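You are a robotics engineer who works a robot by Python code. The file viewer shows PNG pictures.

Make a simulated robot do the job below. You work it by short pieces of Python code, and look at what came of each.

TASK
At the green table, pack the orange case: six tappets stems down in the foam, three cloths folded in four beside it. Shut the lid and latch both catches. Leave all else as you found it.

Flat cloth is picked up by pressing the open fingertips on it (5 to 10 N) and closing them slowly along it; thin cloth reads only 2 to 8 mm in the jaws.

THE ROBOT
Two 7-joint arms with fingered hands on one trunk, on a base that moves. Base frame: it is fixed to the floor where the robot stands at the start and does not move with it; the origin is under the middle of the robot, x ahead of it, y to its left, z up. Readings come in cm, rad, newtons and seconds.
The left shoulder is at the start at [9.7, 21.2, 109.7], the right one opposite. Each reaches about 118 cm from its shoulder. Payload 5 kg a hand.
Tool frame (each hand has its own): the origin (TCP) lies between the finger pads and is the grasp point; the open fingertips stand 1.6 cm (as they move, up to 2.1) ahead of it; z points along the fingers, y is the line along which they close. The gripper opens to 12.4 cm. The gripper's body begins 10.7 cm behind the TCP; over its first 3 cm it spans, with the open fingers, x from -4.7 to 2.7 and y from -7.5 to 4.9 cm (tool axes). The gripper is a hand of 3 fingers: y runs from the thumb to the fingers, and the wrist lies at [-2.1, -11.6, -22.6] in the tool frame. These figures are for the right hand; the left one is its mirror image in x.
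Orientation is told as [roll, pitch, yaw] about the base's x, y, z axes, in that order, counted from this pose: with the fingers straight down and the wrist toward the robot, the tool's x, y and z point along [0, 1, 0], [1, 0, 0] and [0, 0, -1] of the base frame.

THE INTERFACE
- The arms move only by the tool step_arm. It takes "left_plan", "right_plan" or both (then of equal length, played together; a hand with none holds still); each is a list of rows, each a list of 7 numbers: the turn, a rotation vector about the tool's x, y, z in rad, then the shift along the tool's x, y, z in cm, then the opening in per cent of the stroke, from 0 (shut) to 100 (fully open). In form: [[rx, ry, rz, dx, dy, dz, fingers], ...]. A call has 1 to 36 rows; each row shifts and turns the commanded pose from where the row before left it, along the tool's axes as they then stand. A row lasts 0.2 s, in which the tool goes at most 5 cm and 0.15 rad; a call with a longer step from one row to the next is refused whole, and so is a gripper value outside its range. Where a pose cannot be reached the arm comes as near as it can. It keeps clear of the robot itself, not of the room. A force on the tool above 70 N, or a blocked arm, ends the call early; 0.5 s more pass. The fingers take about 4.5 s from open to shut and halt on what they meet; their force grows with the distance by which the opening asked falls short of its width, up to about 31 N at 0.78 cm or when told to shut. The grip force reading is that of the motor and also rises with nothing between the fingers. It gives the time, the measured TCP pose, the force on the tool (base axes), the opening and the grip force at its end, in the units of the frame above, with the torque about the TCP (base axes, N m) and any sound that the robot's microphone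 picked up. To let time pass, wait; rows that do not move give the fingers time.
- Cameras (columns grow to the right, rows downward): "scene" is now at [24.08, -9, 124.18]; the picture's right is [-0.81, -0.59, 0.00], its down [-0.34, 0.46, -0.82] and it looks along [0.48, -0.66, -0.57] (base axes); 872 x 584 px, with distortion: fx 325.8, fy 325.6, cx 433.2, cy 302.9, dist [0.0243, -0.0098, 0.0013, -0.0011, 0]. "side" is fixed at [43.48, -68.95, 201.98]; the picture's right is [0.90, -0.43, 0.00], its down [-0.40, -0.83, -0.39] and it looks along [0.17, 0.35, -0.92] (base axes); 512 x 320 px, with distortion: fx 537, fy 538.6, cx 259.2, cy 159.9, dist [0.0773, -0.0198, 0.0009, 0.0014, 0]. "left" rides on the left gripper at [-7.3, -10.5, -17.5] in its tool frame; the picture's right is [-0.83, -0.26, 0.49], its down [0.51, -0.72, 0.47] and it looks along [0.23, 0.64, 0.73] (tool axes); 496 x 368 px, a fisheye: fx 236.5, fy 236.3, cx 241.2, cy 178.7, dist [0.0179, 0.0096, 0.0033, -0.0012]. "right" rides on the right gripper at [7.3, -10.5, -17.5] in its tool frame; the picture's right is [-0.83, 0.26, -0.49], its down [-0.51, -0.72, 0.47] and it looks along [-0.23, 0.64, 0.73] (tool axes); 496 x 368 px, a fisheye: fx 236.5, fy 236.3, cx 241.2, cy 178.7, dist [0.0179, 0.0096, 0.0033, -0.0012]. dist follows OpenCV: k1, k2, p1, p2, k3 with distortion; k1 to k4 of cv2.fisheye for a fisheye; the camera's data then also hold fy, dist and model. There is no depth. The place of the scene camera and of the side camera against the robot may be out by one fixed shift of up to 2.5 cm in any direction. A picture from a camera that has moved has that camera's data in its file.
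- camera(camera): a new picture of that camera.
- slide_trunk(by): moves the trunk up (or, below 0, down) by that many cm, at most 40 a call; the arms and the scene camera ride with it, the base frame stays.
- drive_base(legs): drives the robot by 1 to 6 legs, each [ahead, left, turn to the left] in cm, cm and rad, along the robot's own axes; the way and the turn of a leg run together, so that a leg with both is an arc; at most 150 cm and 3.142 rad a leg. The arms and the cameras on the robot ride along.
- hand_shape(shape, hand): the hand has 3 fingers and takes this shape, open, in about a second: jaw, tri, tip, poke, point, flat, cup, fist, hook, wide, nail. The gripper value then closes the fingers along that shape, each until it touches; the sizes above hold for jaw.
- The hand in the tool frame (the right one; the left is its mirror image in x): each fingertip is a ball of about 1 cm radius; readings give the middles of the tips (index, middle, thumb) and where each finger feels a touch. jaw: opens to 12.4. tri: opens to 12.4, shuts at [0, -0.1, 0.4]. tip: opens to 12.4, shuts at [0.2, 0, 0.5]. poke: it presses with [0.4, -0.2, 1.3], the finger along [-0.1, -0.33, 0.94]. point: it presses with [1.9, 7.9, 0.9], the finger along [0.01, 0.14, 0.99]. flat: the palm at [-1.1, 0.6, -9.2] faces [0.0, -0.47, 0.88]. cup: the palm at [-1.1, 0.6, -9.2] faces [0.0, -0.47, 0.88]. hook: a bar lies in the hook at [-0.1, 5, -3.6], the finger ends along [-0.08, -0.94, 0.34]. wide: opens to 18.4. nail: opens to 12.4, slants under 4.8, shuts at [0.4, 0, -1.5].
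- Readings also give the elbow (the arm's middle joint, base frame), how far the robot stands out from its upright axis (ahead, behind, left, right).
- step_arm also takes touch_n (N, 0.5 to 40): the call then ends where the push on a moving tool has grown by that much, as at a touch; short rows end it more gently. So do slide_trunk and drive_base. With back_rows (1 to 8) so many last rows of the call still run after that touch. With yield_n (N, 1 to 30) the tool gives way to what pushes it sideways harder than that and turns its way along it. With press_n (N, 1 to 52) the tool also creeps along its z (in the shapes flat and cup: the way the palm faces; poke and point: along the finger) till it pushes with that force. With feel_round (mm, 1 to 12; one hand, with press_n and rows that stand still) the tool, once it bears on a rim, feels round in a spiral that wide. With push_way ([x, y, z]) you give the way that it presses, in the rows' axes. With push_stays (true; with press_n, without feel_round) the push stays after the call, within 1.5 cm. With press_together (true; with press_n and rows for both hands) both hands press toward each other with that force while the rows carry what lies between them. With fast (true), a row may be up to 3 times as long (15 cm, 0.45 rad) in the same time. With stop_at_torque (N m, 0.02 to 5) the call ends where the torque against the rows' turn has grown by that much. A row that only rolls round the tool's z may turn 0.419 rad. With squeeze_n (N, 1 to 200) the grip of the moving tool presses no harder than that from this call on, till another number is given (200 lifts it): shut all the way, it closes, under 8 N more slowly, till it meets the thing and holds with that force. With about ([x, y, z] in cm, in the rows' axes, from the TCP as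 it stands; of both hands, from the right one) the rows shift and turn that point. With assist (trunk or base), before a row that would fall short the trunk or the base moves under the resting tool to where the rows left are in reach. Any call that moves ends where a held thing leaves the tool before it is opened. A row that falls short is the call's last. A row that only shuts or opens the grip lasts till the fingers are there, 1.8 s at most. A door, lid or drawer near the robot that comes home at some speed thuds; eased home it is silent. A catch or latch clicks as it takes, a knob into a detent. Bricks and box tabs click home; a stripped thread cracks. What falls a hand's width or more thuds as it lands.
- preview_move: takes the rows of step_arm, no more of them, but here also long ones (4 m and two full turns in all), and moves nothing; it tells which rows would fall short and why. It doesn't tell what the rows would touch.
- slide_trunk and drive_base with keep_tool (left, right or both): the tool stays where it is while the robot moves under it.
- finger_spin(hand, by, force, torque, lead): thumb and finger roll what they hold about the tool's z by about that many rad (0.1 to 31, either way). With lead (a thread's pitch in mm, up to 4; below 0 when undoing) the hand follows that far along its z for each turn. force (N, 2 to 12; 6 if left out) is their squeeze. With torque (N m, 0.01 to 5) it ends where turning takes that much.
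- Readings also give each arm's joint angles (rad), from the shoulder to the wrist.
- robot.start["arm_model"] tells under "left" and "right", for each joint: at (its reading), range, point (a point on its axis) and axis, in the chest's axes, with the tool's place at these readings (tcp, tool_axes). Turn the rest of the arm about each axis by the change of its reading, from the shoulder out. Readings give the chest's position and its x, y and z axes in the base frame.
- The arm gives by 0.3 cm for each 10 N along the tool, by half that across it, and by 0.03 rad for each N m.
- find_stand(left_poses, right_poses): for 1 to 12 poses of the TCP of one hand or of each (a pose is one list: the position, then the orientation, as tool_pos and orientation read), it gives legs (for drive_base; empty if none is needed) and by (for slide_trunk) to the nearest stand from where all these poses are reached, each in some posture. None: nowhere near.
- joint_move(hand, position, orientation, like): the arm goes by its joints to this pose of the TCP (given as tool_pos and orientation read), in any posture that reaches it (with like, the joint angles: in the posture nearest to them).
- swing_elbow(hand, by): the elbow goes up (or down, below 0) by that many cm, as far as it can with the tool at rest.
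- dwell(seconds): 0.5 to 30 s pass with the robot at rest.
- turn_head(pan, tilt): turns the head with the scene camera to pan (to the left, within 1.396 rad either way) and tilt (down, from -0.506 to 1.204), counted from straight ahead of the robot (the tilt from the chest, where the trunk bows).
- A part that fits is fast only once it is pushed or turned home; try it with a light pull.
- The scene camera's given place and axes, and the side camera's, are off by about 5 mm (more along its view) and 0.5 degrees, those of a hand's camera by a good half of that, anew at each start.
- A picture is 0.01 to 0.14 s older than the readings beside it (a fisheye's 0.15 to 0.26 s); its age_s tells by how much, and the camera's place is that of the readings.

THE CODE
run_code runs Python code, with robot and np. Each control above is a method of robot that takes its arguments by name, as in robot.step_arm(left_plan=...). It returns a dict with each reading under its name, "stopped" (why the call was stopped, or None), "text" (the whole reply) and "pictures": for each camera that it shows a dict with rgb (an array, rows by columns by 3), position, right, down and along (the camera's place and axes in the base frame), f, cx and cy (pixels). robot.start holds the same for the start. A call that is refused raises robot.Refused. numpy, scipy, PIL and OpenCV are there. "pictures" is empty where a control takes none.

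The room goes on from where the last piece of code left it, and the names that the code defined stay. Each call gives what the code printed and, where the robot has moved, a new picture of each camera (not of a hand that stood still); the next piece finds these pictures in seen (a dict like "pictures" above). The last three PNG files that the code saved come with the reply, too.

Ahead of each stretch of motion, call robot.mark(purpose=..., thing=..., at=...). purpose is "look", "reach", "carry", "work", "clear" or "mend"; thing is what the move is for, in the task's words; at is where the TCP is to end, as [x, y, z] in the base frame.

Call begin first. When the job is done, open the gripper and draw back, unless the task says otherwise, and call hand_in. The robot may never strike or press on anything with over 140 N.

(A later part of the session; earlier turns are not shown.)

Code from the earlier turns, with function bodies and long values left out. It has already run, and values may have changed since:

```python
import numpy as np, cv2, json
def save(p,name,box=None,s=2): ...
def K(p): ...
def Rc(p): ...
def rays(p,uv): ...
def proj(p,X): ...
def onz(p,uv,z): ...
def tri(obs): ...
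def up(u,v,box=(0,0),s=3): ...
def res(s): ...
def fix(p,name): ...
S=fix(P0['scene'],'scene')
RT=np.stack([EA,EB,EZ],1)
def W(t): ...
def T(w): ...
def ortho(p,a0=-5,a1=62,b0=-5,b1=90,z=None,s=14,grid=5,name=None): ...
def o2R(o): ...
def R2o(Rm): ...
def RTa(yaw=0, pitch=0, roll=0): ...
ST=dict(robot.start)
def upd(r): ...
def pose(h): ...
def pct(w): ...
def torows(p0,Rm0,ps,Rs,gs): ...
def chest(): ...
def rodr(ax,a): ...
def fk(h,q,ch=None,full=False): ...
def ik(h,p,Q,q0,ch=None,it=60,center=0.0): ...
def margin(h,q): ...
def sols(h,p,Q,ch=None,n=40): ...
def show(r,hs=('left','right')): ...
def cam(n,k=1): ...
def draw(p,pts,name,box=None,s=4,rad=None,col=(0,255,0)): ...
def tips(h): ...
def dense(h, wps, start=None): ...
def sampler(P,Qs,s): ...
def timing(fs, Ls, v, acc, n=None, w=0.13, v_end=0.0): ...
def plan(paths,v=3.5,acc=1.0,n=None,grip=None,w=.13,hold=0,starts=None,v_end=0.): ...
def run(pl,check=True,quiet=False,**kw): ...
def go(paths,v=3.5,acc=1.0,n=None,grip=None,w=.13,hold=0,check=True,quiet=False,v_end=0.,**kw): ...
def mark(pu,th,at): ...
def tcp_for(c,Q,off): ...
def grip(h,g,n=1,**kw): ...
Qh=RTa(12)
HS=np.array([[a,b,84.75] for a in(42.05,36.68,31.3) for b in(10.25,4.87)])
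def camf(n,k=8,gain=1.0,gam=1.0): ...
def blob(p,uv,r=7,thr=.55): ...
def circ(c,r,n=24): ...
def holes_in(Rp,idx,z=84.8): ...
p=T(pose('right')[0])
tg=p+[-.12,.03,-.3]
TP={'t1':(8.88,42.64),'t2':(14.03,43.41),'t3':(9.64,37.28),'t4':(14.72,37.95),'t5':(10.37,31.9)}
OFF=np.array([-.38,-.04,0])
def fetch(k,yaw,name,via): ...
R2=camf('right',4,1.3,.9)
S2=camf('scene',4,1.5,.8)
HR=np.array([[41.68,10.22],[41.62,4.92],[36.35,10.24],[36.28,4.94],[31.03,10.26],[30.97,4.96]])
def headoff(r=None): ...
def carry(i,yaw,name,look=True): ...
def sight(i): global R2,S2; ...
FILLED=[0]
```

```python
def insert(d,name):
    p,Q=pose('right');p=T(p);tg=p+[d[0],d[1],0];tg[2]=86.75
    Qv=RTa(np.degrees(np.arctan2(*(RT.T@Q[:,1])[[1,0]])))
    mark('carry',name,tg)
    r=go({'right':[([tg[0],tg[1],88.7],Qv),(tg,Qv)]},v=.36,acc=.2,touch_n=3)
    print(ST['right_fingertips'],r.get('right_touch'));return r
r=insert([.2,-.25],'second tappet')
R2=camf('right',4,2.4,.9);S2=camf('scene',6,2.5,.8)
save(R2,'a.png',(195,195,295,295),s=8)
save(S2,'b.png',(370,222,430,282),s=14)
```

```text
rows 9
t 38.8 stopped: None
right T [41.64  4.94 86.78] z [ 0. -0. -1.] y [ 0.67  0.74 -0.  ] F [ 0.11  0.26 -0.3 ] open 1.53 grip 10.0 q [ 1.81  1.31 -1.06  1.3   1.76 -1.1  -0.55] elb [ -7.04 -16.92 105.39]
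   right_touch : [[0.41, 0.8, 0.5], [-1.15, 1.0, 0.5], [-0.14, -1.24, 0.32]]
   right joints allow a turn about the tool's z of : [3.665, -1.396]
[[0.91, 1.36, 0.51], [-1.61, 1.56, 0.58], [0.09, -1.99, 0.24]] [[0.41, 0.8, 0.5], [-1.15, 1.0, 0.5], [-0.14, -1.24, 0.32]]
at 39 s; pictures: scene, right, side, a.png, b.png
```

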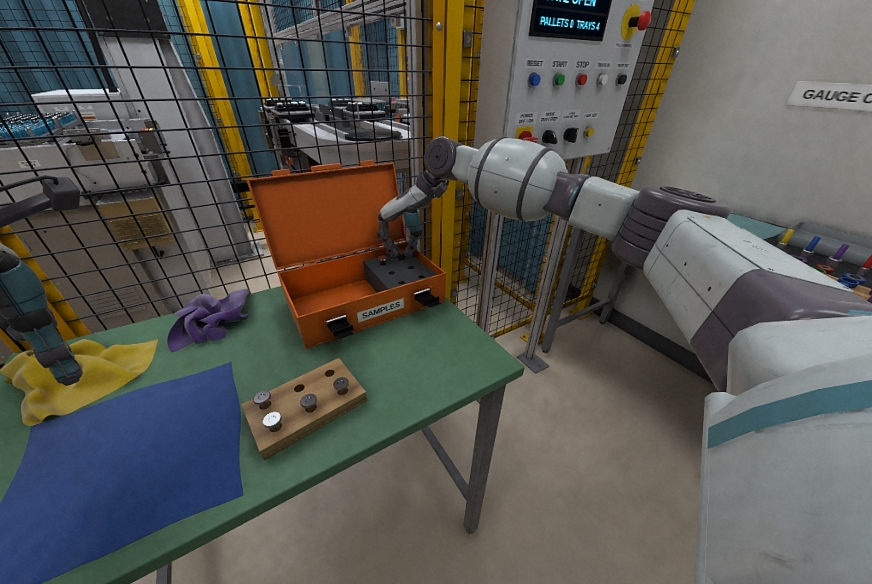

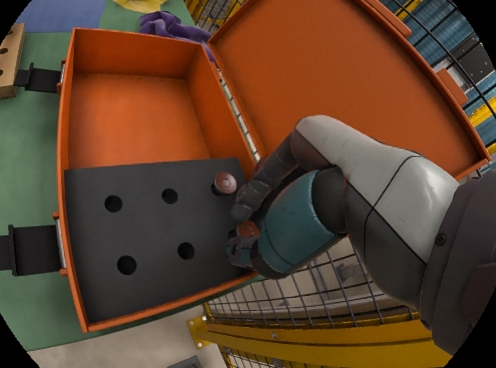

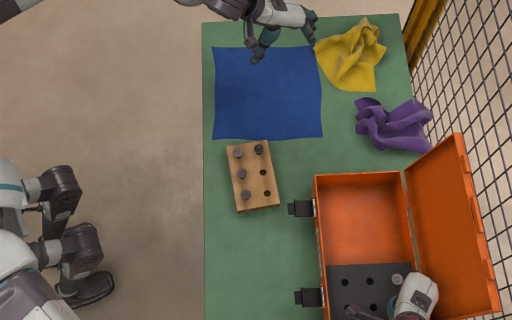

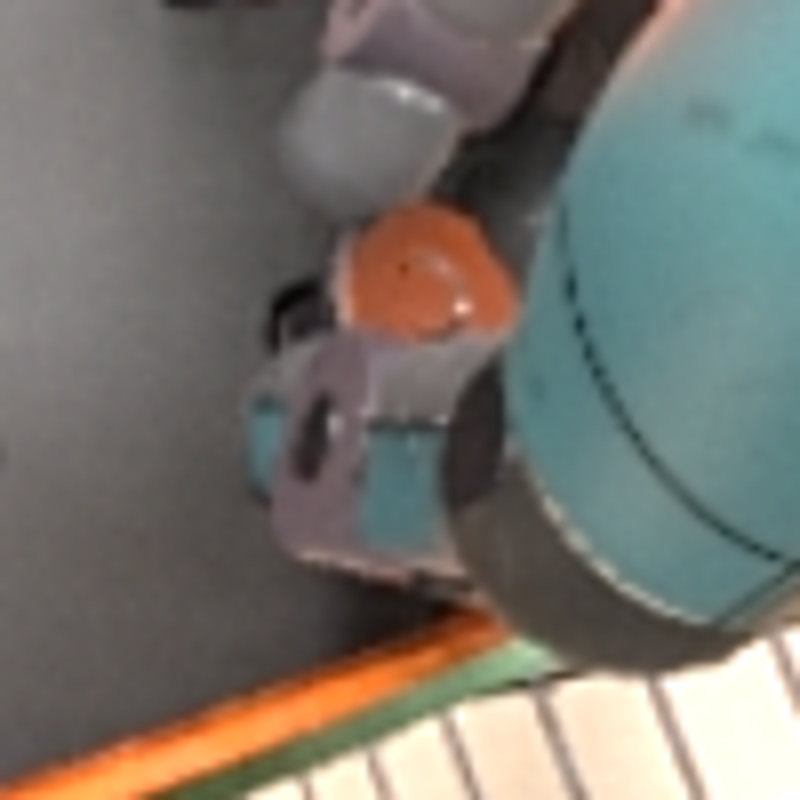

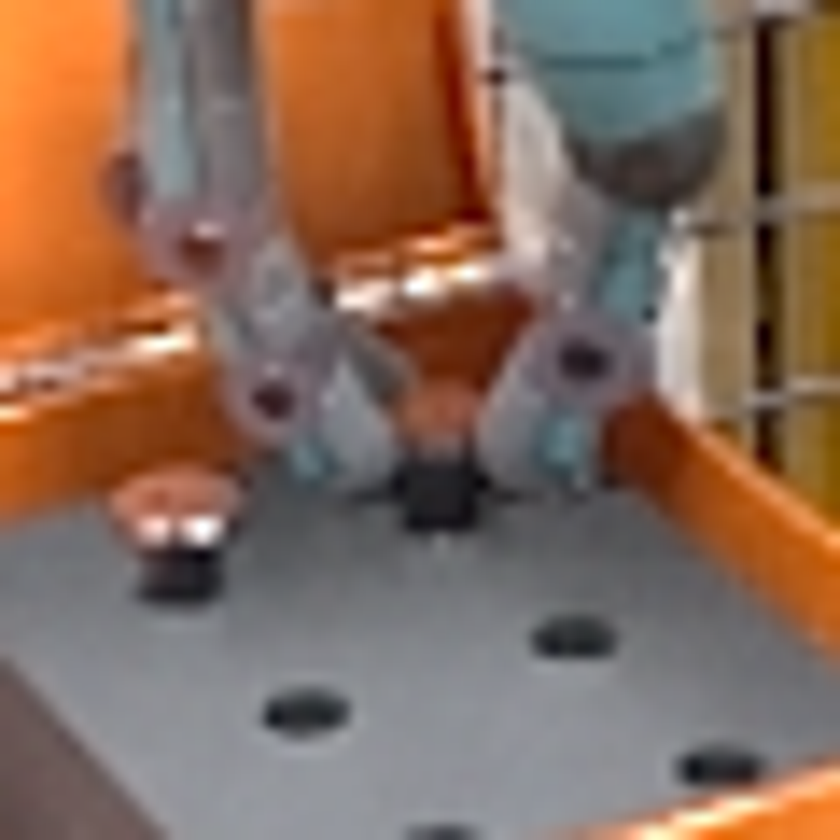

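```python
def release_fetch(prev,k,name,yaw=48):
    p,Q=pose('right');p=T(p)
    mark('clear',prev,p+[0,0,3])
    r=grip('right',pct(2.6),1)
    Qn=RTa(yaw);tg=tcp_for([*TP[k],82.8],Qn,OFF);mark('reach',name,tg)
    d=tg-p;d[2]=0
    r=go({'right':[(p+[0,0,2.6],Q),(p+d*.2+[0,0,4.6],Q),(p+d*.6+[0,0,4.0],Qn),(tg-d/np.linalg.norm(d)*1.8+[0,0,5],Qn),(tg+[0,0,2.6],Qn),(tg,Qn)]},v=3.5,acc=.45,grip={'right':lambda u:pct(2.6) if u<.1 else pct(3.5)})
    r=grip('right',0,1,squeeze_n=10);print(ST['right_fingertips'])
    ok=all(t is not None for t in r.get('right_touch',[None])) and 1.2<r['right_opening']<2.1
    print('ok',ok);return ok
HR=HR+[.2,-.3];FILLED=[0,1]
if release_fetch('second tappet','t2','third tappet'): carry(2,48,'third tappet')
```

```text
t 40.3 stopped: None
right T [41.61  4.91 86.88] z [ 0. -0. -1.] y [0.67 0.74 0.  ] F [-0.78 -0.22  1.1 ] open 2.51 grip 0.0 q [ 1.81  1.31 -1.06  1.3   1.76 -1.1  -0.55] elb [ -7.1  -17.04 105.5 ]
   left_mean force : [-0.33, -0.23, 0.0]
   right_mean force : [-0.31, 0.18, 0.18]
   right_touch : [None, [-2.0, 4.44, 0.28], None]
   right joints allow a turn about the tool's z of : [3.665, -1.396]
rows 24
t 45.5 stopped: None
right T [13.77 43.81 82.75] z [-0. -0. -1.] y [ 0.67  0.74 -0.  ] F [-0.18 -0.08  0.4 ] open 3.35 grip 0.0 q [ 1.81  1.09 -1.23  2.19  1.04 -1.15  0.69] elb [ -0.8   -9.54 101.41]
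   right joints allow a turn about the tool's z of : [2.094, -3.142]
t 47.0 stopped: None
right T [13.77 43.79 82.77] z [-0. -0. -1.] y [ 0.67  0.74 -0.  ] F [-0.37 -0.15  0.2 ] open 1.74 grip 10.0 q [ 1.81  1.09 -1.23  2.19  1.04 -1.15  0.69] elb [ -0.8   -9.54 101.41]
   left_mean force : [-0.06, 0.06, 0.07]
   right_mean force : [-0.16, 0.0, 0.3]
   right_touch : [[0.37, 0.85, 0.58], [-1.05, 1.18, 0.41], [-0.21, -1.12, 0.26]]
   right joints allow a turn about the tool's z of : [2.094, -3.142]
[[0.85, 1.38, 0.51], [-1.68, 1.81, 0.46], [-0.04, -1.95, 0.19]]
ok True
rows 23
t 51.8 stopped: None
right T [36.39 10.23 89.26] z [ 0. -0. -1.] y [ 0.67  0.74 -0.  ] F [-0.62  0.18 -0.7 ] open 1.7 grip 10.0 q [ 1.84  1.38 -1.11  1.54  1.71 -1.07 -0.35] elb [ -9.43 -19.   106.91]
   right_touch : [[0.38, 0.86, 0.52], [-1.08, 1.22, 0.43], [-0.27, -1.11, 0.31]]
   right joints allow a turn about the tool's z of : [3.316, -2.443]
[[0.85, 1.38, 0.51], [-1.55, 1.84, 0.49], [-0.04, -1.95, 0.19]] head [-0.59  0.09  0.  ]
 hole 3 [-0.24  0.03] 157
 hole 4 [-0.19  0.03] 194
 hole 5 [-0.2   0.06] 207
tip nominal [36.89  9.9  85.76] hole [36.55  9.94]
at 52 s; pictures: scene, right, side, a.png, b.png
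```

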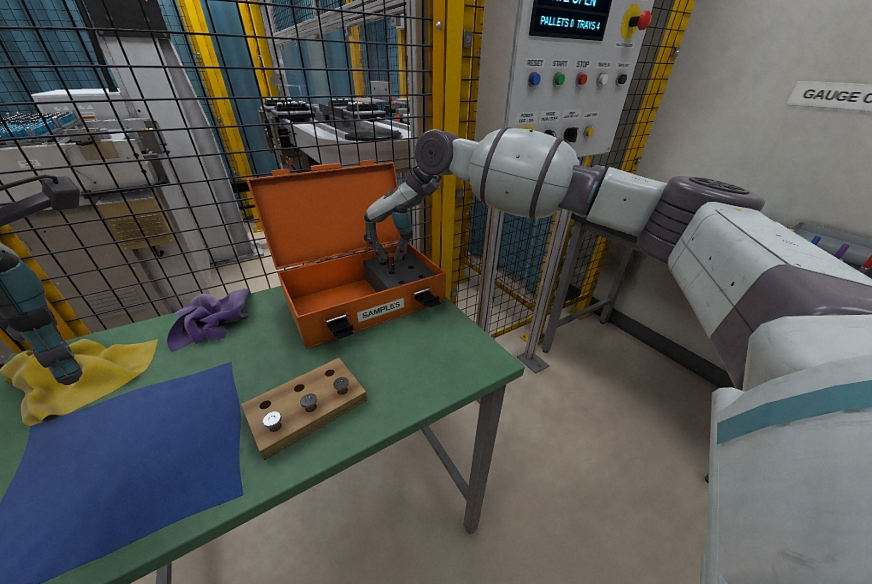

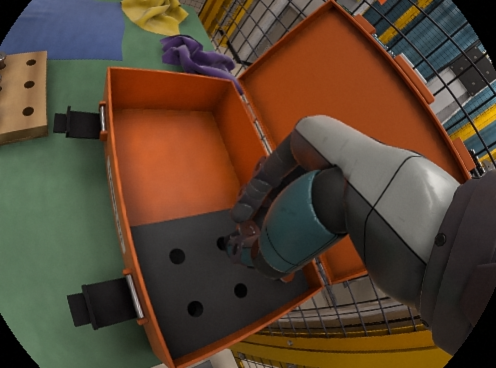

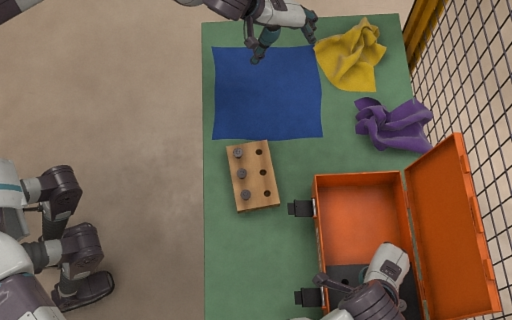

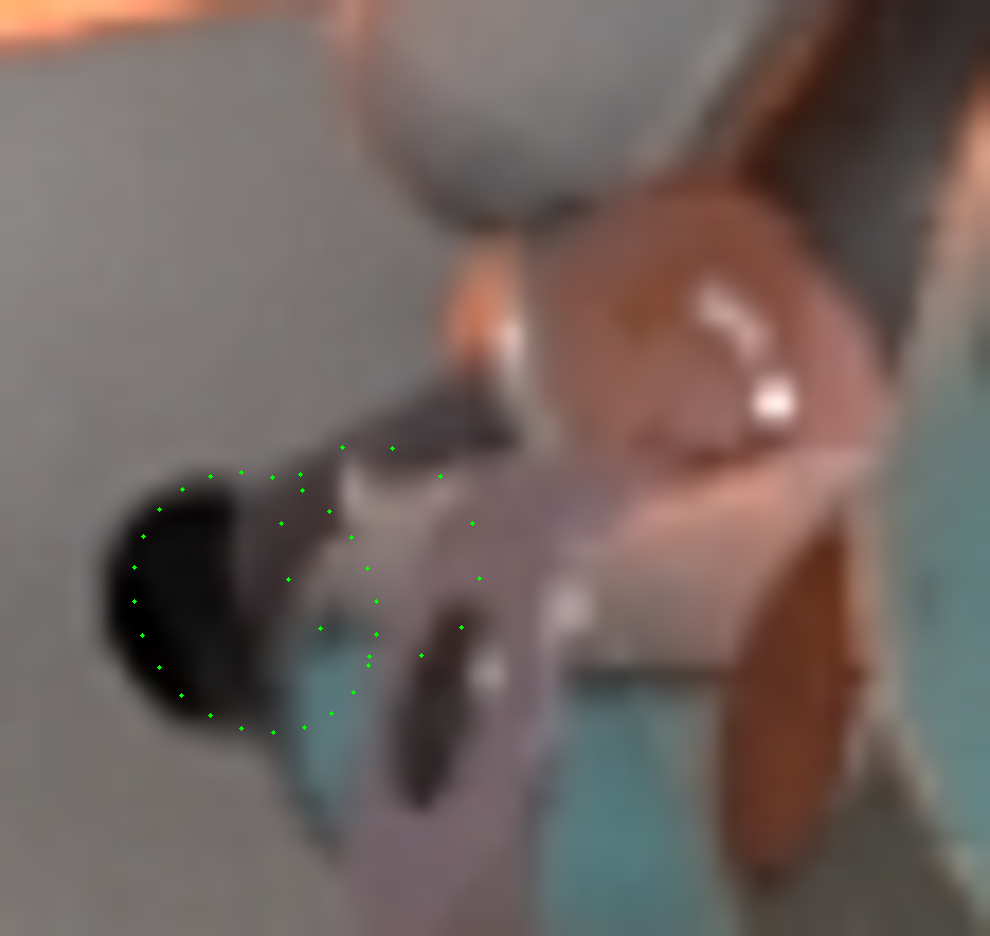

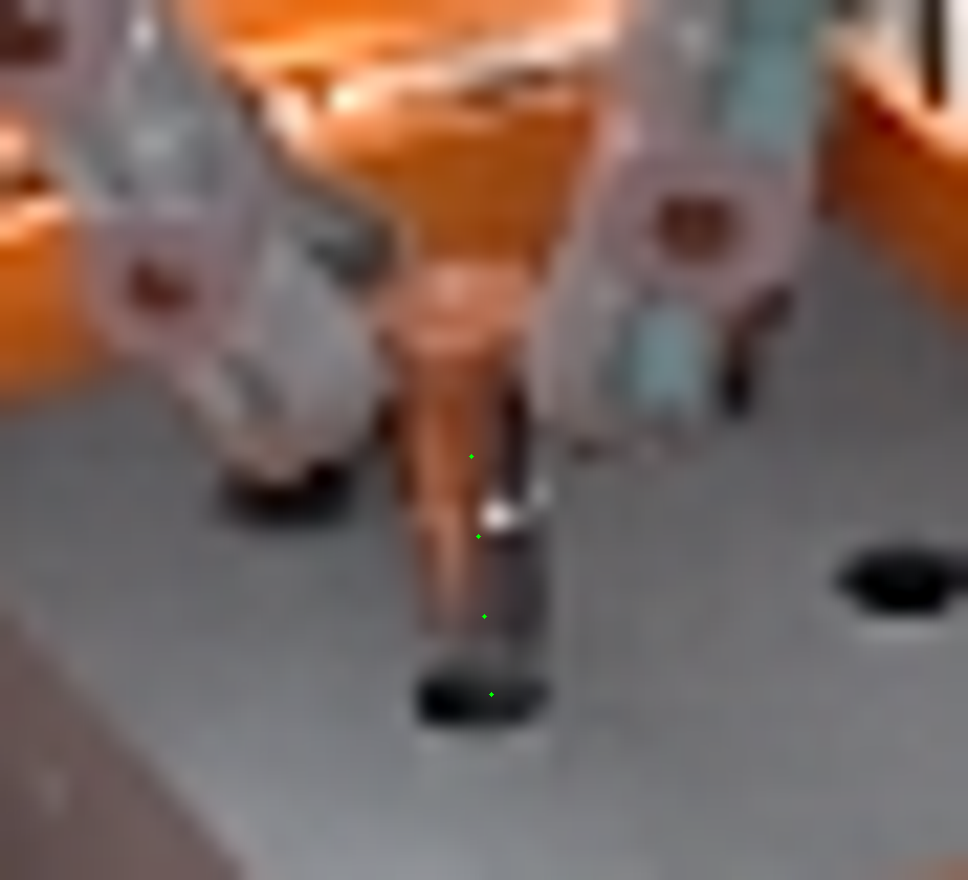

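```python
r=insert([-.2,.12],'third tappet')
if T(pose('right')[0])[2]<87.1:
    FILLED=[0,1,2];HR=HR+[-.25,.05]
    if release_fetch('third tappet','t1','fourth tappet'): carry(3,48,'fourth tappet')
```

```text
rows 9
t 53.9 stopped: None
right T [36.22 10.34 86.73] z [ 0. -0. -1.] y [ 0.67  0.74 -0.  ] F [-0.37 -0.15 -0.5 ] open 1.44 grip 9.6 q [ 1.8   1.39 -1.11  1.55  1.71 -1.03 -0.35] elb [ -9.66 -19.18 106.51]
   right_touch : [[0.48, 0.83, 0.49], [-1.09, 1.08, 0.34], [-0.1, -1.15, 0.39]]
   right joints allow a turn about the tool's z of : [3.316, -2.618]
[[0.85, 1.38, 0.51], [-1.62, 1.72, 0.41], [0.13, -1.95, 0.31]] [[0.48, 0.83, 0.49], [-1.09, 1.08, 0.34], [-0.1, -1.15, 0.39]]
t 55.5 stopped: None
right T [36.23 10.34 86.76] z [ 0. -0. -1.] y [ 0.67  0.74 -0.  ] F [ 0.17 -0.15  0.1 ] open 2.48 grip 0.1 q [ 1.8   1.39 -1.11  1.55  1.71 -1.03 -0.35] elb [ -9.66 -19.18 106.51]
   left_mean force : [-0.59, -0.07, -0.03]
   right_mean force : [-0.25, 0.0, -0.16]
   right joints allow a turn about the tool's z of : [3.316, -2.618]
rows 22
t 60.3 stopped: None
right T [ 8.61 43.01 82.9 ] z [-0.  0. -1.] y [ 0.67  0.74 -0.  ] F [-0.04  0.09  0.2 ] open 3.21 grip 0.1 q [ 1.78  1.13 -1.22  2.32  1.   -1.19  0.78] elb [ -1.92 -10.99 101.4 ]
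   right joints allow a turn about the tool's z of : [1.92, -3.84]
t 61.8 stopped: None
right T [ 8.62 43.01 82.91] z [-0.  0. -1.] y [ 0.67  0.74 -0.  ] F [-0.24 -0.21  0.1 ] open 1.62 grip 7.7 q [ 1.78  1.13 -1.21  2.32  1.   -1.19  0.78] elb [ -1.92 -10.99 101.4 ]
   left_mean force : [-0.09, -0.03, -0.3]
   right_mean force : [-0.18, 0.01, 0.19]
   right_touch : [[0.39, 0.92, 0.41], [-1.13, 1.19, 0.39], [-0.25, -1.07, 0.42]]
   right joints allow a turn about the tool's z of : [1.92, -3.84]
[[0.93, 1.62, 0.5], [-1.46, 1.88, 0.37], [-0.02, -1.95, 0.37]]
ok True
rows 24
t 66.8 stopped: None
right T [35.94  4.94 89.09] z [ 0.  0. -1.] y [0.67 0.74 0.  ] F [-0.04  0.09 -0.7 ] open 1.66 grip 10.0 q [ 1.81  1.44 -1.09  1.5   1.78 -1.07 -0.45] elb [-11.56 -20.61 107.6 ]
   right_touch : [[0.33, 0.9, 0.31], [-1.06, 1.28, 0.32], [-0.28, -1.1, 0.39]]
   right joints allow a turn about the tool's z of : [3.491, -2.443]
[[0.86, 1.55, 0.58], [-1.56, 1.83, 0.36], [0.05, -1.92, 0.34]] head [-0.64  0.1   0.  ]
 hole 4 [ 0.17 -0.1 ] 165
 hole 5 [ 0.16 -0.09] 194
tip nominal [36.48  4.59 85.59] hole [36.23  4.69]
at 67 s; pictures: scene, right, side, a.png, b.png
```

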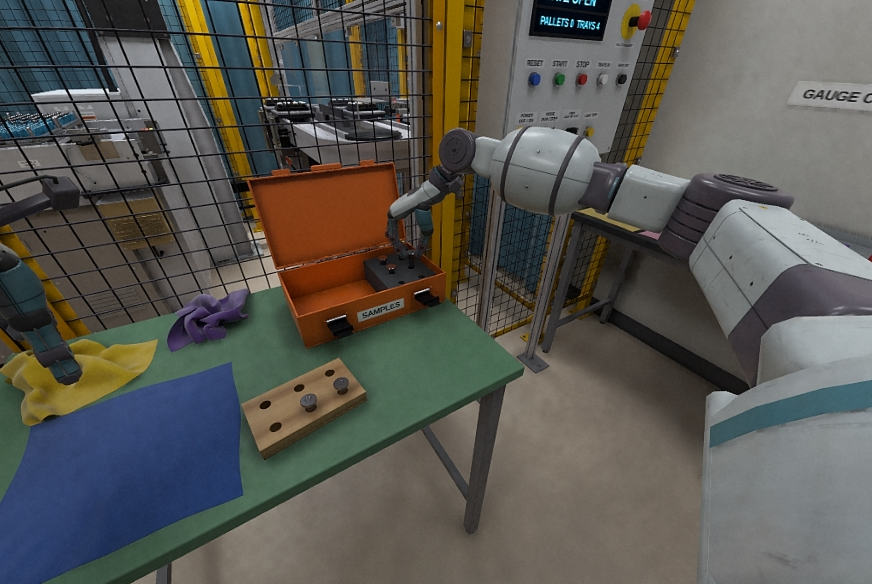

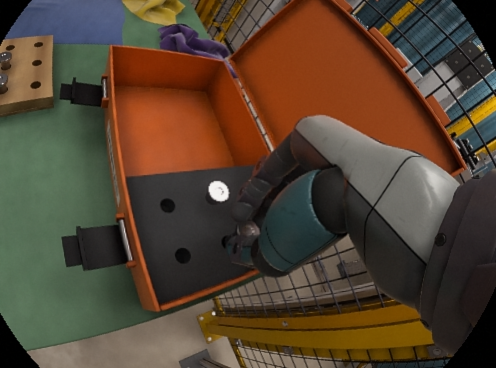

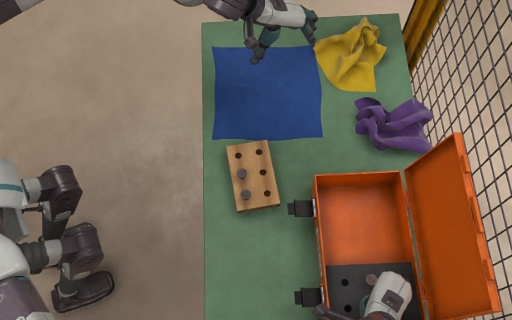

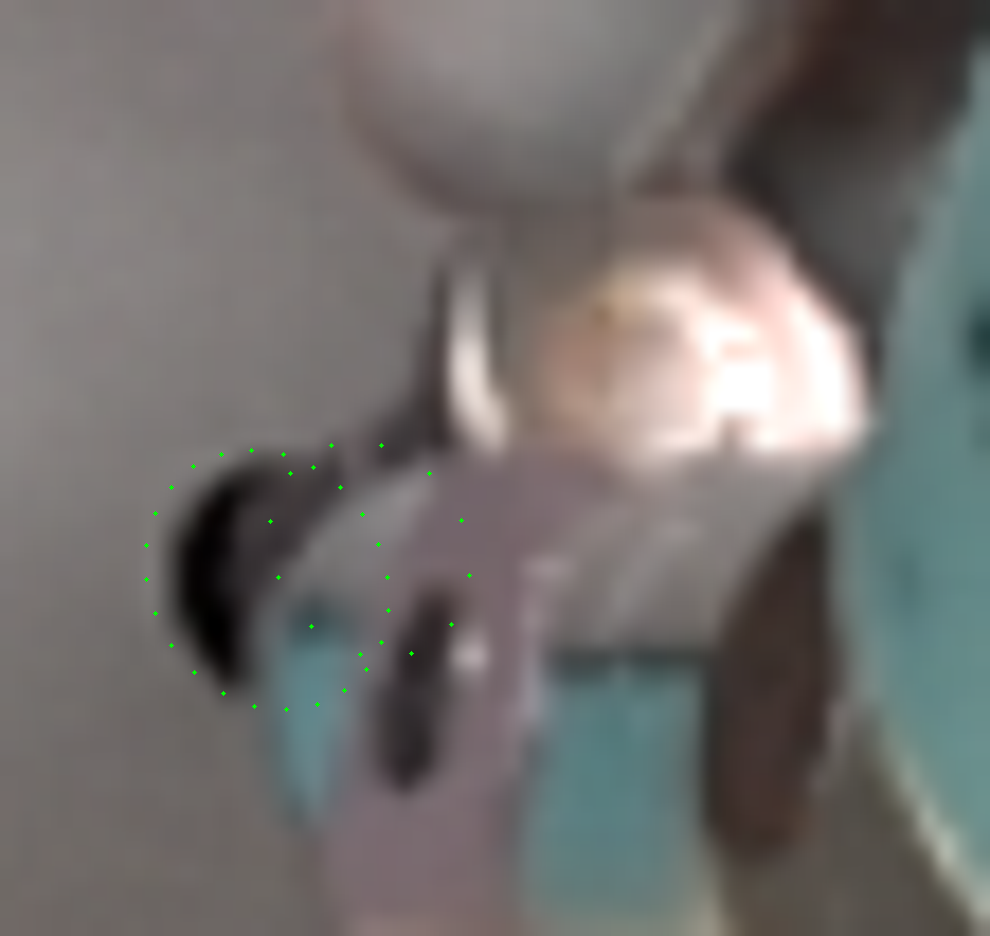

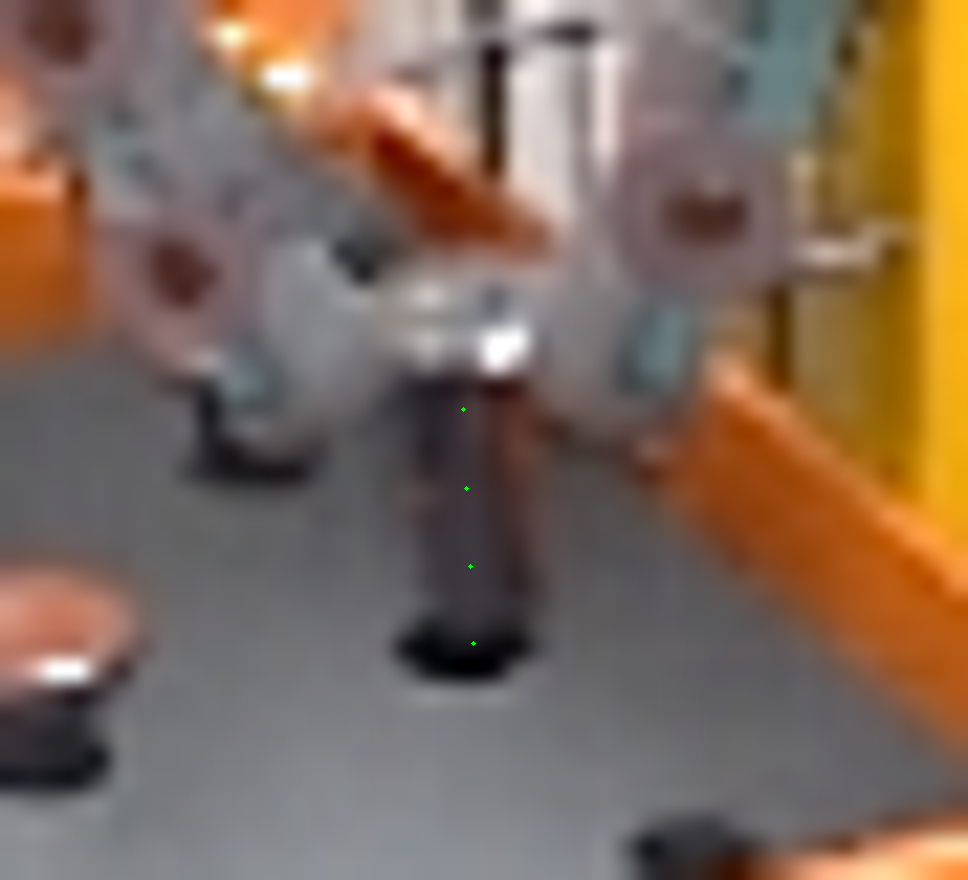

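```python
r=insert([.12,.12],'fourth tappet')
if T(pose('right')[0])[2]<87.1:
    FILLED=[0,1,2,3];HR=HR+[.0,.0]
    if release_fetch('fourth tappet','t3','fifth tappet'): carry(4,48,'fifth tappet')
```

```text
rows 8
t 68.9 stopped: None
right T [36.05  5.03 86.73] z [ 0. -0. -1.] y [ 0.67  0.74 -0.  ] F [-0.09 -0.04 -0.3 ] open 1.66 grip 10.2 q [ 1.78  1.44 -1.1   1.5   1.78 -1.03 -0.46] elb [-11.56 -20.62 107.2 ]
   right_touch : [[0.43, 0.93, 0.36], [-1.16, 1.2, 0.43], [-0.17, -1.04, 0.45]]
   right joints allow a turn about the tool's z of : [3.316, -2.443]
[[0.86, 1.55, 0.58], [-1.56, 1.83, 0.36], [0.05, -1.92, 0.34]] [[0.43, 0.93, 0.36], [-1.16, 1.2, 0.43], [-0.17, -1.04, 0.45]]
t 70.2 stopped: None
right T [36.05  5.03 86.8 ] z [ 0. -0. -1.] y [0.67 0.74 0.  ] F [-0.11 -0.26 -0.3 ] open 2.51 grip 0.1 q [ 1.78  1.44 -1.1   1.5   1.78 -1.03 -0.46] elb [-11.56 -20.63 107.3 ]
   left_mean force : [-0.08, -0.13, -0.17]
   right_mean force : [-0.17, 0.06, -0.15]
   right joints allow a turn about the tool's z of : [3.316, -2.443]
rows 22
t 75.0 stopped: None
right T [ 9.15 37.53 82.92] z [-0. -0. -1.] y [ 0.67  0.74 -0.  ] F [-0.37 -0.15  0.1 ] open 3.34 grip 0.1 q [ 1.77  1.27 -1.21  2.35  1.06 -1.1   0.69] elb [ -5.98 -15.81 103.5 ]
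   right joints allow a turn about the tool's z of : [2.094, -3.665]
t 76.5 stopped: None
right T [ 9.15 37.53 82.95] z [-0. -0. -1.] y [ 0.67  0.74 -0.  ] F [-0.35  0.07  0.5 ] open 1.53 grip 7.0 q [ 1.77  1.27 -1.21  2.35  1.06 -1.1   0.69] elb [ -5.99 -15.8  103.6 ]
   left_mean force : [0.01, -0.16, 0.18]
   right_mean force : [-0.34, 0.13, 0.31]
   right_touch : [[0.31, 1.08, 0.52], [-1.22, 1.21, 0.53], [-0.23, -1.05, 0.4]]
   right joints allow a turn about the tool's z of : [2.094, -3.665]
[[0.8, 1.57, 0.48], [-1.6, 1.95, 0.5], [0.13, -1.83, 0.4]]
ok True
rows 21
t 80.9 stopped: None
right T [30.98 10.38 89.16] z [ 0.01  0.   -1.  ] y [0.67 0.75 0.01] F [ 0.   0.  -0.4] open 1.55 grip 7.8 q [ 1.73  1.49 -1.04  1.71  1.71 -1.02 -0.28] elb [-13.55 -21.88 108.19]
   right_touch : [[0.28, 0.96, 0.5], [-1.26, 1.16, 0.39], [-0.14, -1.06, 0.42]]
   right joints allow a turn about the tool's z of : [3.142, -2.793]
[[0.93, 1.62, 0.55], [-1.56, 1.8, 0.48], [-0.03, -1.93, 0.4]] head [-0.62  0.09  0.  ]
 hole 5 [-0.08  0.08] 158
tip nominal [31.52 10.05 85.66] hole [30.98 10.01]
at 81 s; pictures: scene, right, side, a.png, b.png
```

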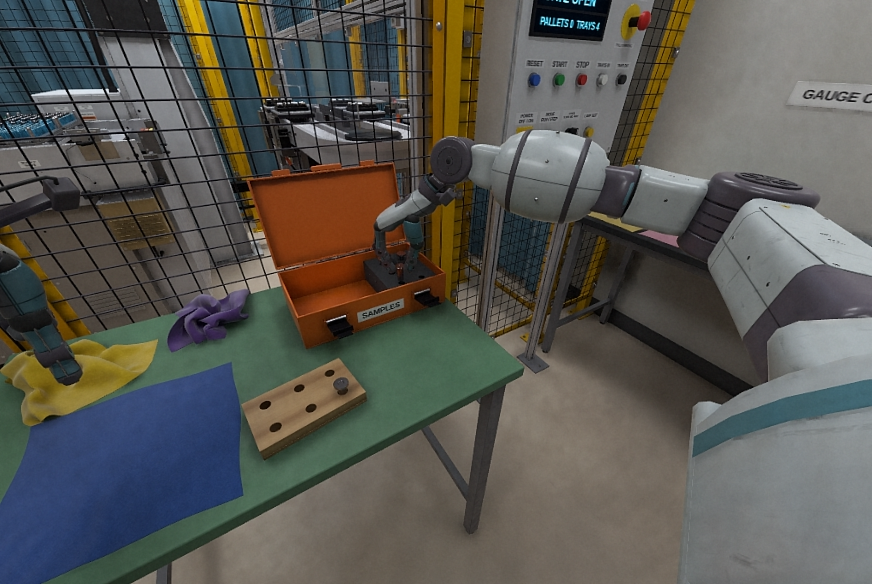

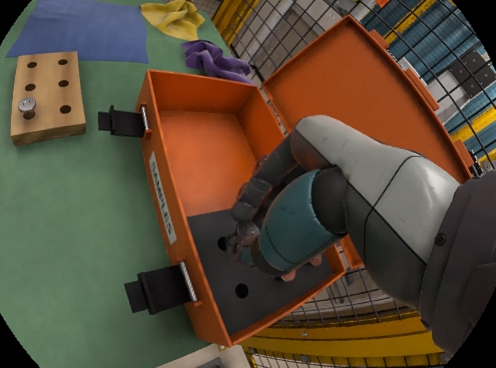

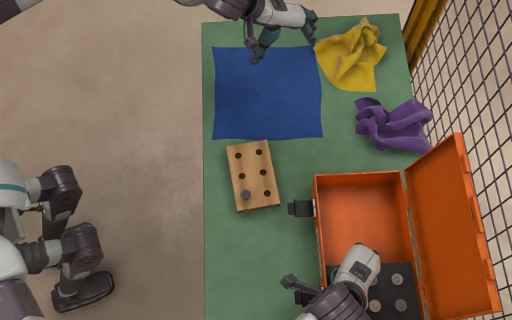

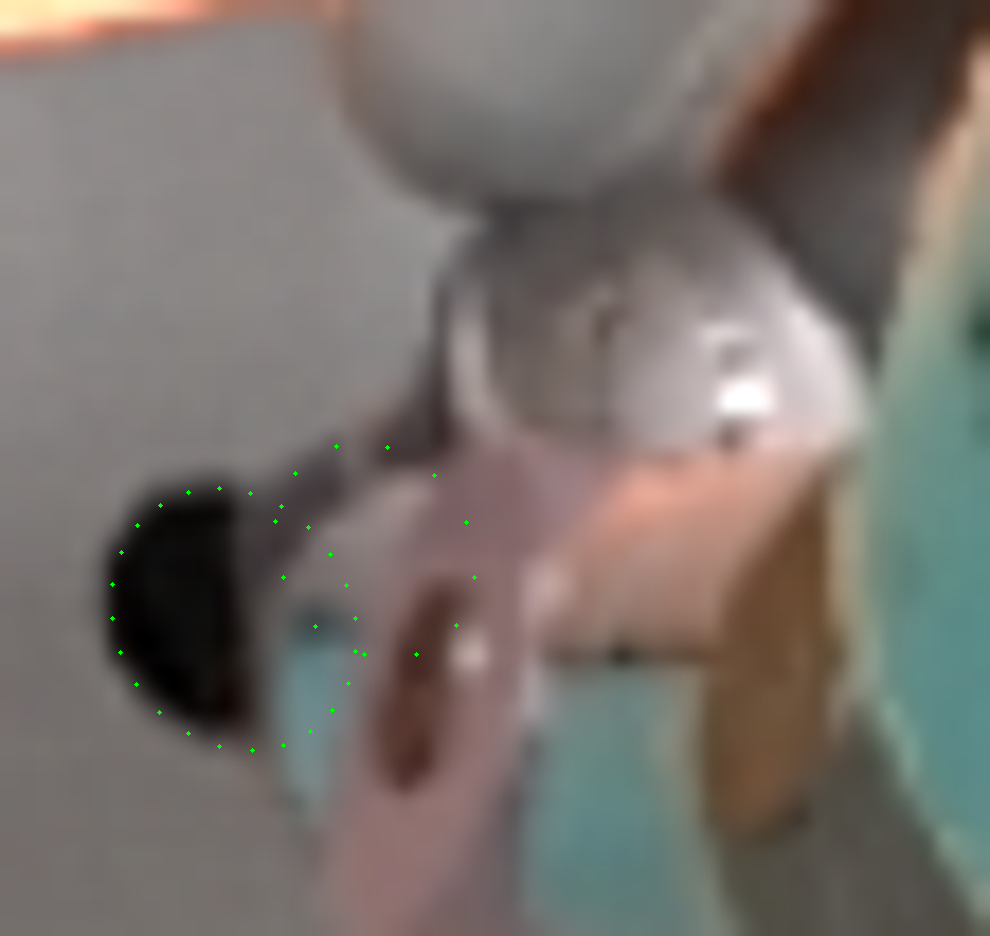

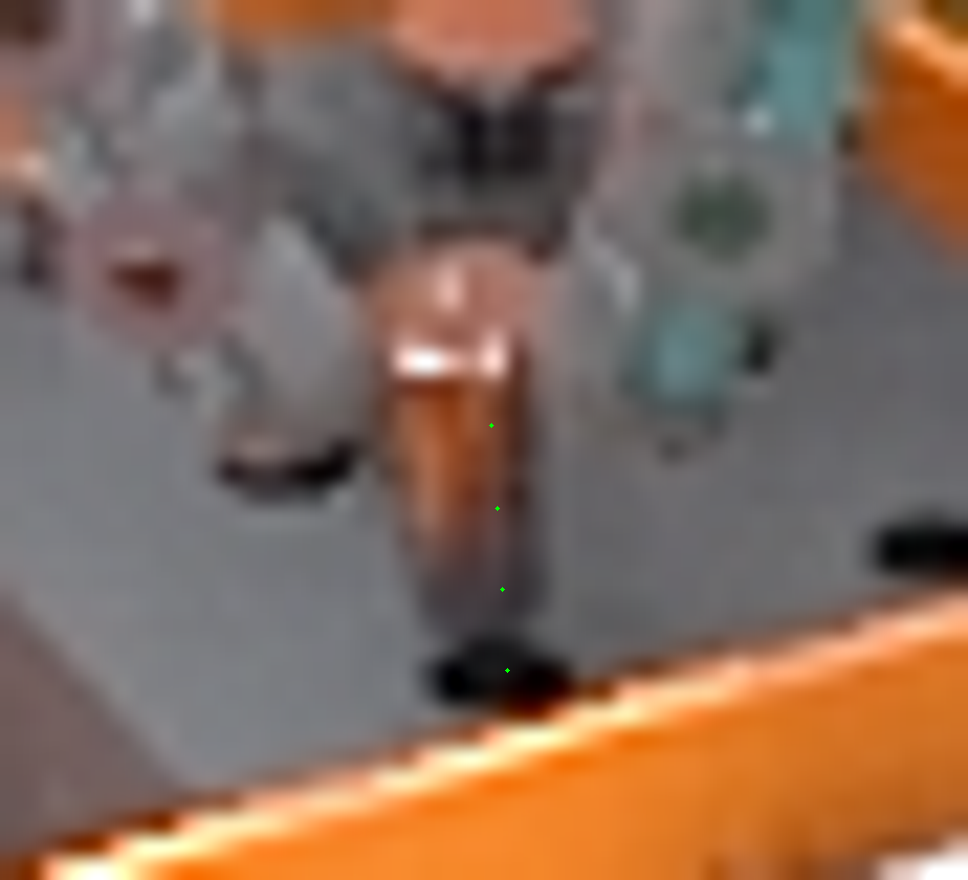

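```python
r=insert([-.35,.02],'fifth tappet')
if T(pose('right')[0])[2]<87.1:
    FILLED=[0,1,2,3,4];HR=HR+[-.05,.05]
    if release_fetch('fifth tappet','t5','sixth tappet'): carry(5,48,'sixth tappet')
```

```text
rows 9
t 83.0 stopped: None
right T [30.61 10.38 86.75] z [-0.01  0.   -1.  ] y [ 0.67  0.75 -0.  ] F [-0.35  0.07 -0.5 ] open 1.55 grip 9.3 q [ 1.7   1.49 -1.05  1.71  1.71 -0.98 -0.28] elb [-13.72 -21.96 108.  ]
   right_touch : [[0.29, 1.0, 0.48], [-1.22, 1.27, 0.39], [-0.24, -1.02, 0.4]]
   right joints allow a turn about the tool's z of : [3.142, -2.793]
[[0.79, 1.59, 0.52], [-1.52, 1.87, 0.55], [0.0, -1.88, 0.31]] [[0.29, 1.0, 0.48], [-1.22, 1.27, 0.39], [-0.24, -1.02, 0.4]]
t 84.2 stopped: None
right T [30.61 10.38 86.75] z [-0.01  0.   -1.  ] y [ 0.67  0.75 -0.  ] F [-0.38 -0.38 -0.1 ] open 2.59 grip 0.2 q [ 1.7   1.49 -1.05  1.71  1.71 -0.98 -0.28] elb [-13.72 -21.96 108.  ]
   left_mean force : [-0.04, 0.0, -0.04]
   right_mean force : [-0.34, 0.13, -0.25]
   right joints allow a turn about the tool's z of : [3.142, -2.793]
rows 19
t 88.4 stopped: None
right T [10.02 32.21 82.63] z [ 0. -0. -1.] y [0.67 0.74 0.  ] F [-0.35 -0.47  0.  ] open 3.45 grip 0.1 q [ 1.74  1.4  -1.2   2.34  1.12 -1.    0.58] elb [-10.42 -19.72 105.91]
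   right joints allow a turn about the tool's z of : [2.094, -3.665]
t 90.4 stopped: None
right T [10.04 32.2  82.68] z [ 0. -0. -1.] y [0.67 0.74 0.  ] F [-0.02 -0.22  0.3 ] open 1.64 grip 7.4 q [ 1.74  1.4  -1.2   2.34  1.12 -1.    0.58] elb [-10.52 -19.74 105.91]
   left_mean force : [0.01, -0.42, -0.29]
   right_mean force : [-0.27, 0.14, 0.13]
   right_touch : [[0.35, 0.84, 0.46], [-1.13, 1.07, 0.5], [-0.06, -1.18, 0.47]]
   right joints allow a turn about the tool's z of : [2.094, -3.665]
[[0.96, 1.53, 0.58], [-1.49, 1.7, 0.46], [0.09, -1.91, 0.3]]
ok True
rows 21
t 94.9 stopped: None
right T [30.65  5.06 89.21] z [ 0. -0. -1.] y [0.67 0.74 0.  ] F [-0.54 -0.01 -0.5 ] open 1.62 grip 9.6 q [ 1.69  1.55 -1.02  1.67  1.8  -1.02 -0.39] elb [-15.81 -23.15 109.4 ]
   right_touch : [[0.28, 0.81, 0.48], [-1.28, 0.95, 0.51], [-0.09, -1.18, 0.28]]
   right joints allow a turn about the tool's z of : [2.094, -2.618]
[[0.92, 1.4, 0.44], [-1.62, 1.62, 0.49], [0.09, -1.91, 0.3]] head [-0.58 -0.06  0.  ]
tip nominal [31.05  4.62 85.71] hole [30.87  4.76]
at 95 s; pictures: scene, right, side, a.png, b.png
```

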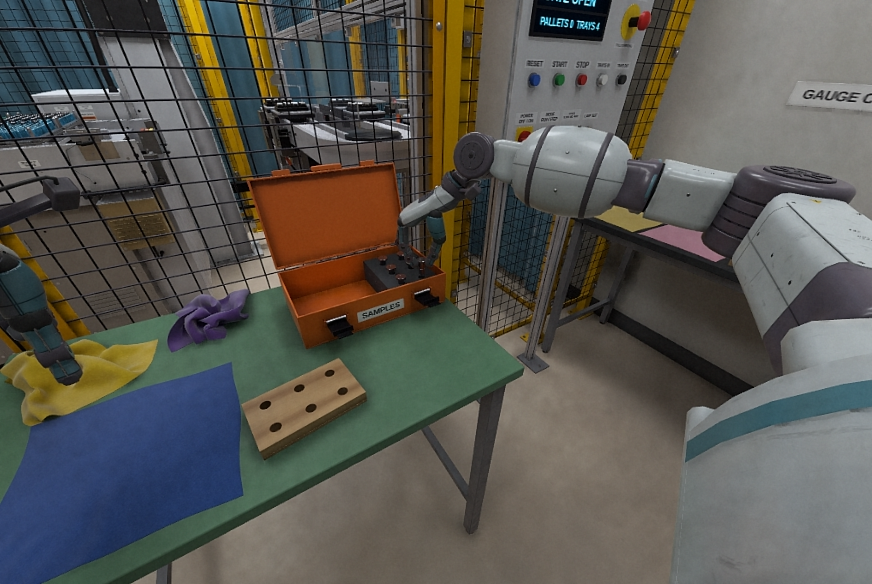

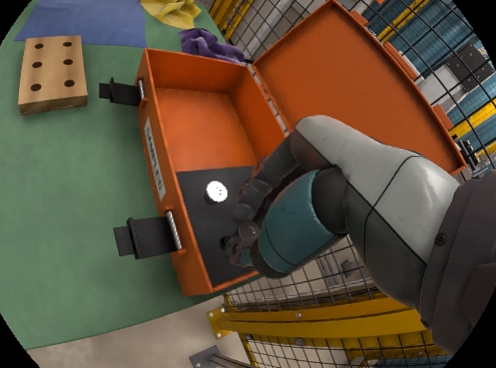

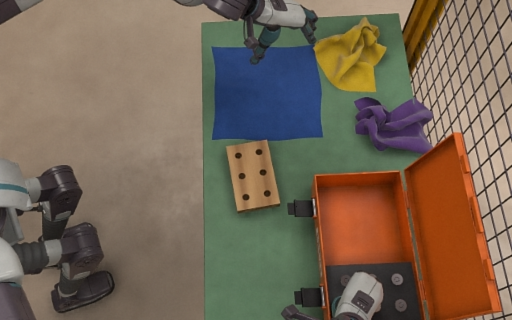

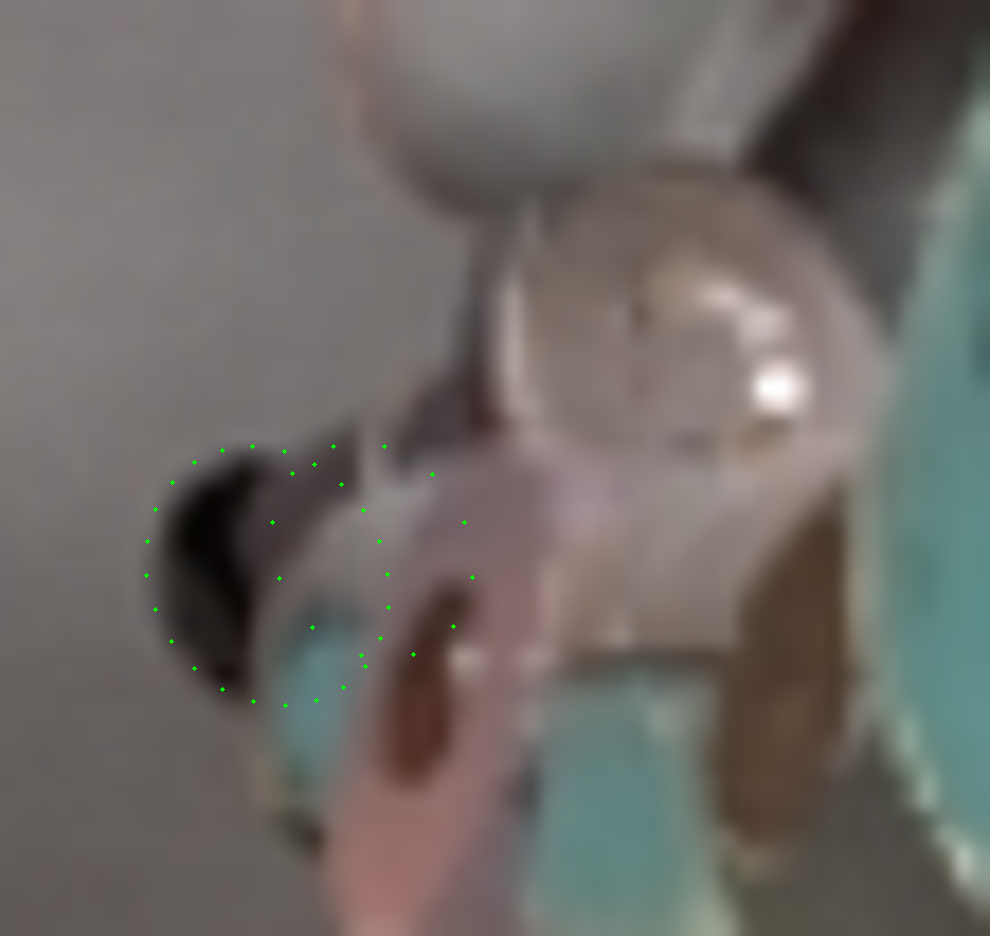

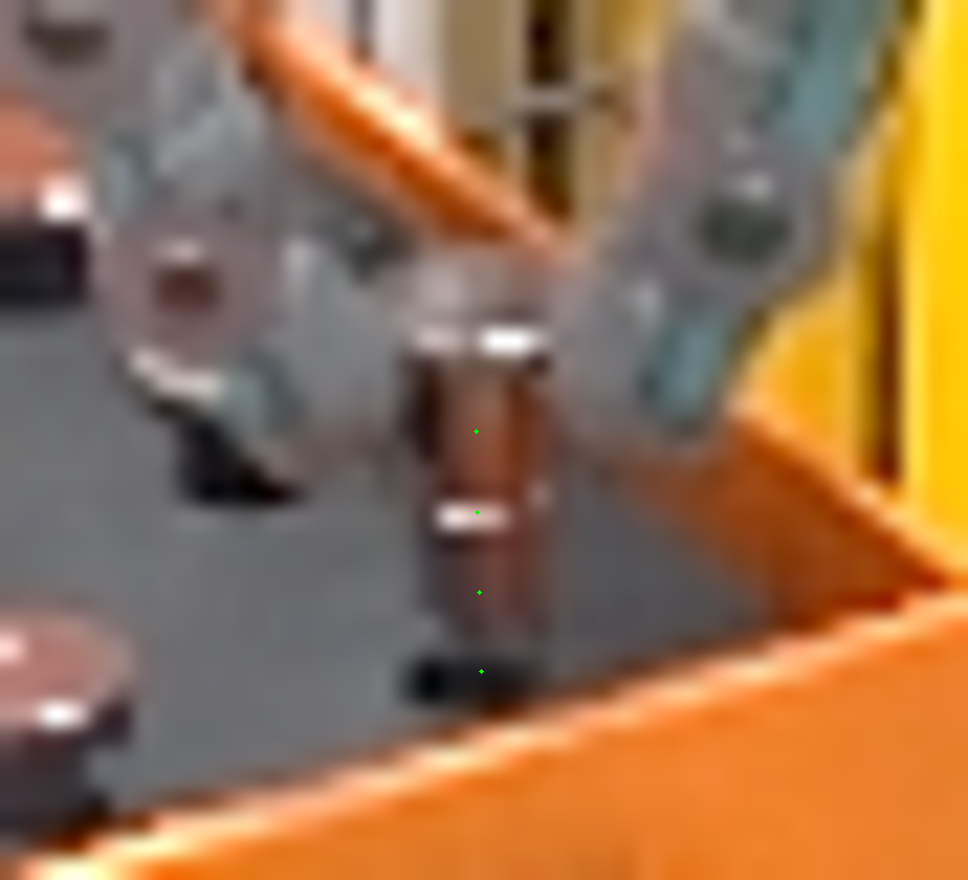

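```python
r=insert([.05,.14],'sixth tappet')
if T(pose('right')[0])[2]<87.1:
    mark('clear','sixth tappet',T(pose('right')[0])+[0,0,3])
    r=grip('right',pct(2.6),1)
D1=cam('side',8);L1=cam('left',6)
ortho(D1,25,62,38,88,s=26,name='a.png')
ortho(L1,25,62,38,88,s=26,name='b.png')
ortho(D1,-2,36,42,88,s=26,name='c.png')
```

```text
rows 9
t 97.0 stopped: None
right T [30.73  5.2  86.77] z [ 0. -0. -1.] y [0.67 0.74 0.  ] F [-0.54 -0.01 -0.6 ] open 1.62 grip 10.5 q [ 1.66  1.55 -1.03  1.67  1.8  -0.97 -0.41] elb [-15.82 -23.16 109.09]
   right_touch : [[0.34, 0.78, 0.41], [-1.14, 0.96, 0.42], [-0.06, -1.21, 0.28]]
   right joints allow a turn about the tool's z of : [2.094, -2.618]
[[0.8, 1.44, 0.43], [-1.62, 1.62, 0.49], [0.09, -1.91, 0.3]] [[0.34, 0.78, 0.41], [-1.14, 0.96, 0.42], [-0.06, -1.21, 0.28]]
t 98.5 stopped: None
right T [30.73  5.21 86.78] z [ 0. -0. -1.] y [0.67 0.74 0.  ] F [-0.24 -0.21  0.1 ] open 2.69 grip 0.0 q [ 1.66  1.55 -1.03  1.67  1.8  -0.97 -0.41] elb [-15.82 -23.16 109.09]
   left_mean force : [-0.16, -0.31, -0.35]
   right_mean force : [-0.32, 0.15, -0.15]
   right joints allow a turn about the tool's z of : [2.094, -2.618]
at 99 s; pictures: scene, right, side, a.png, b.png, c.png
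```

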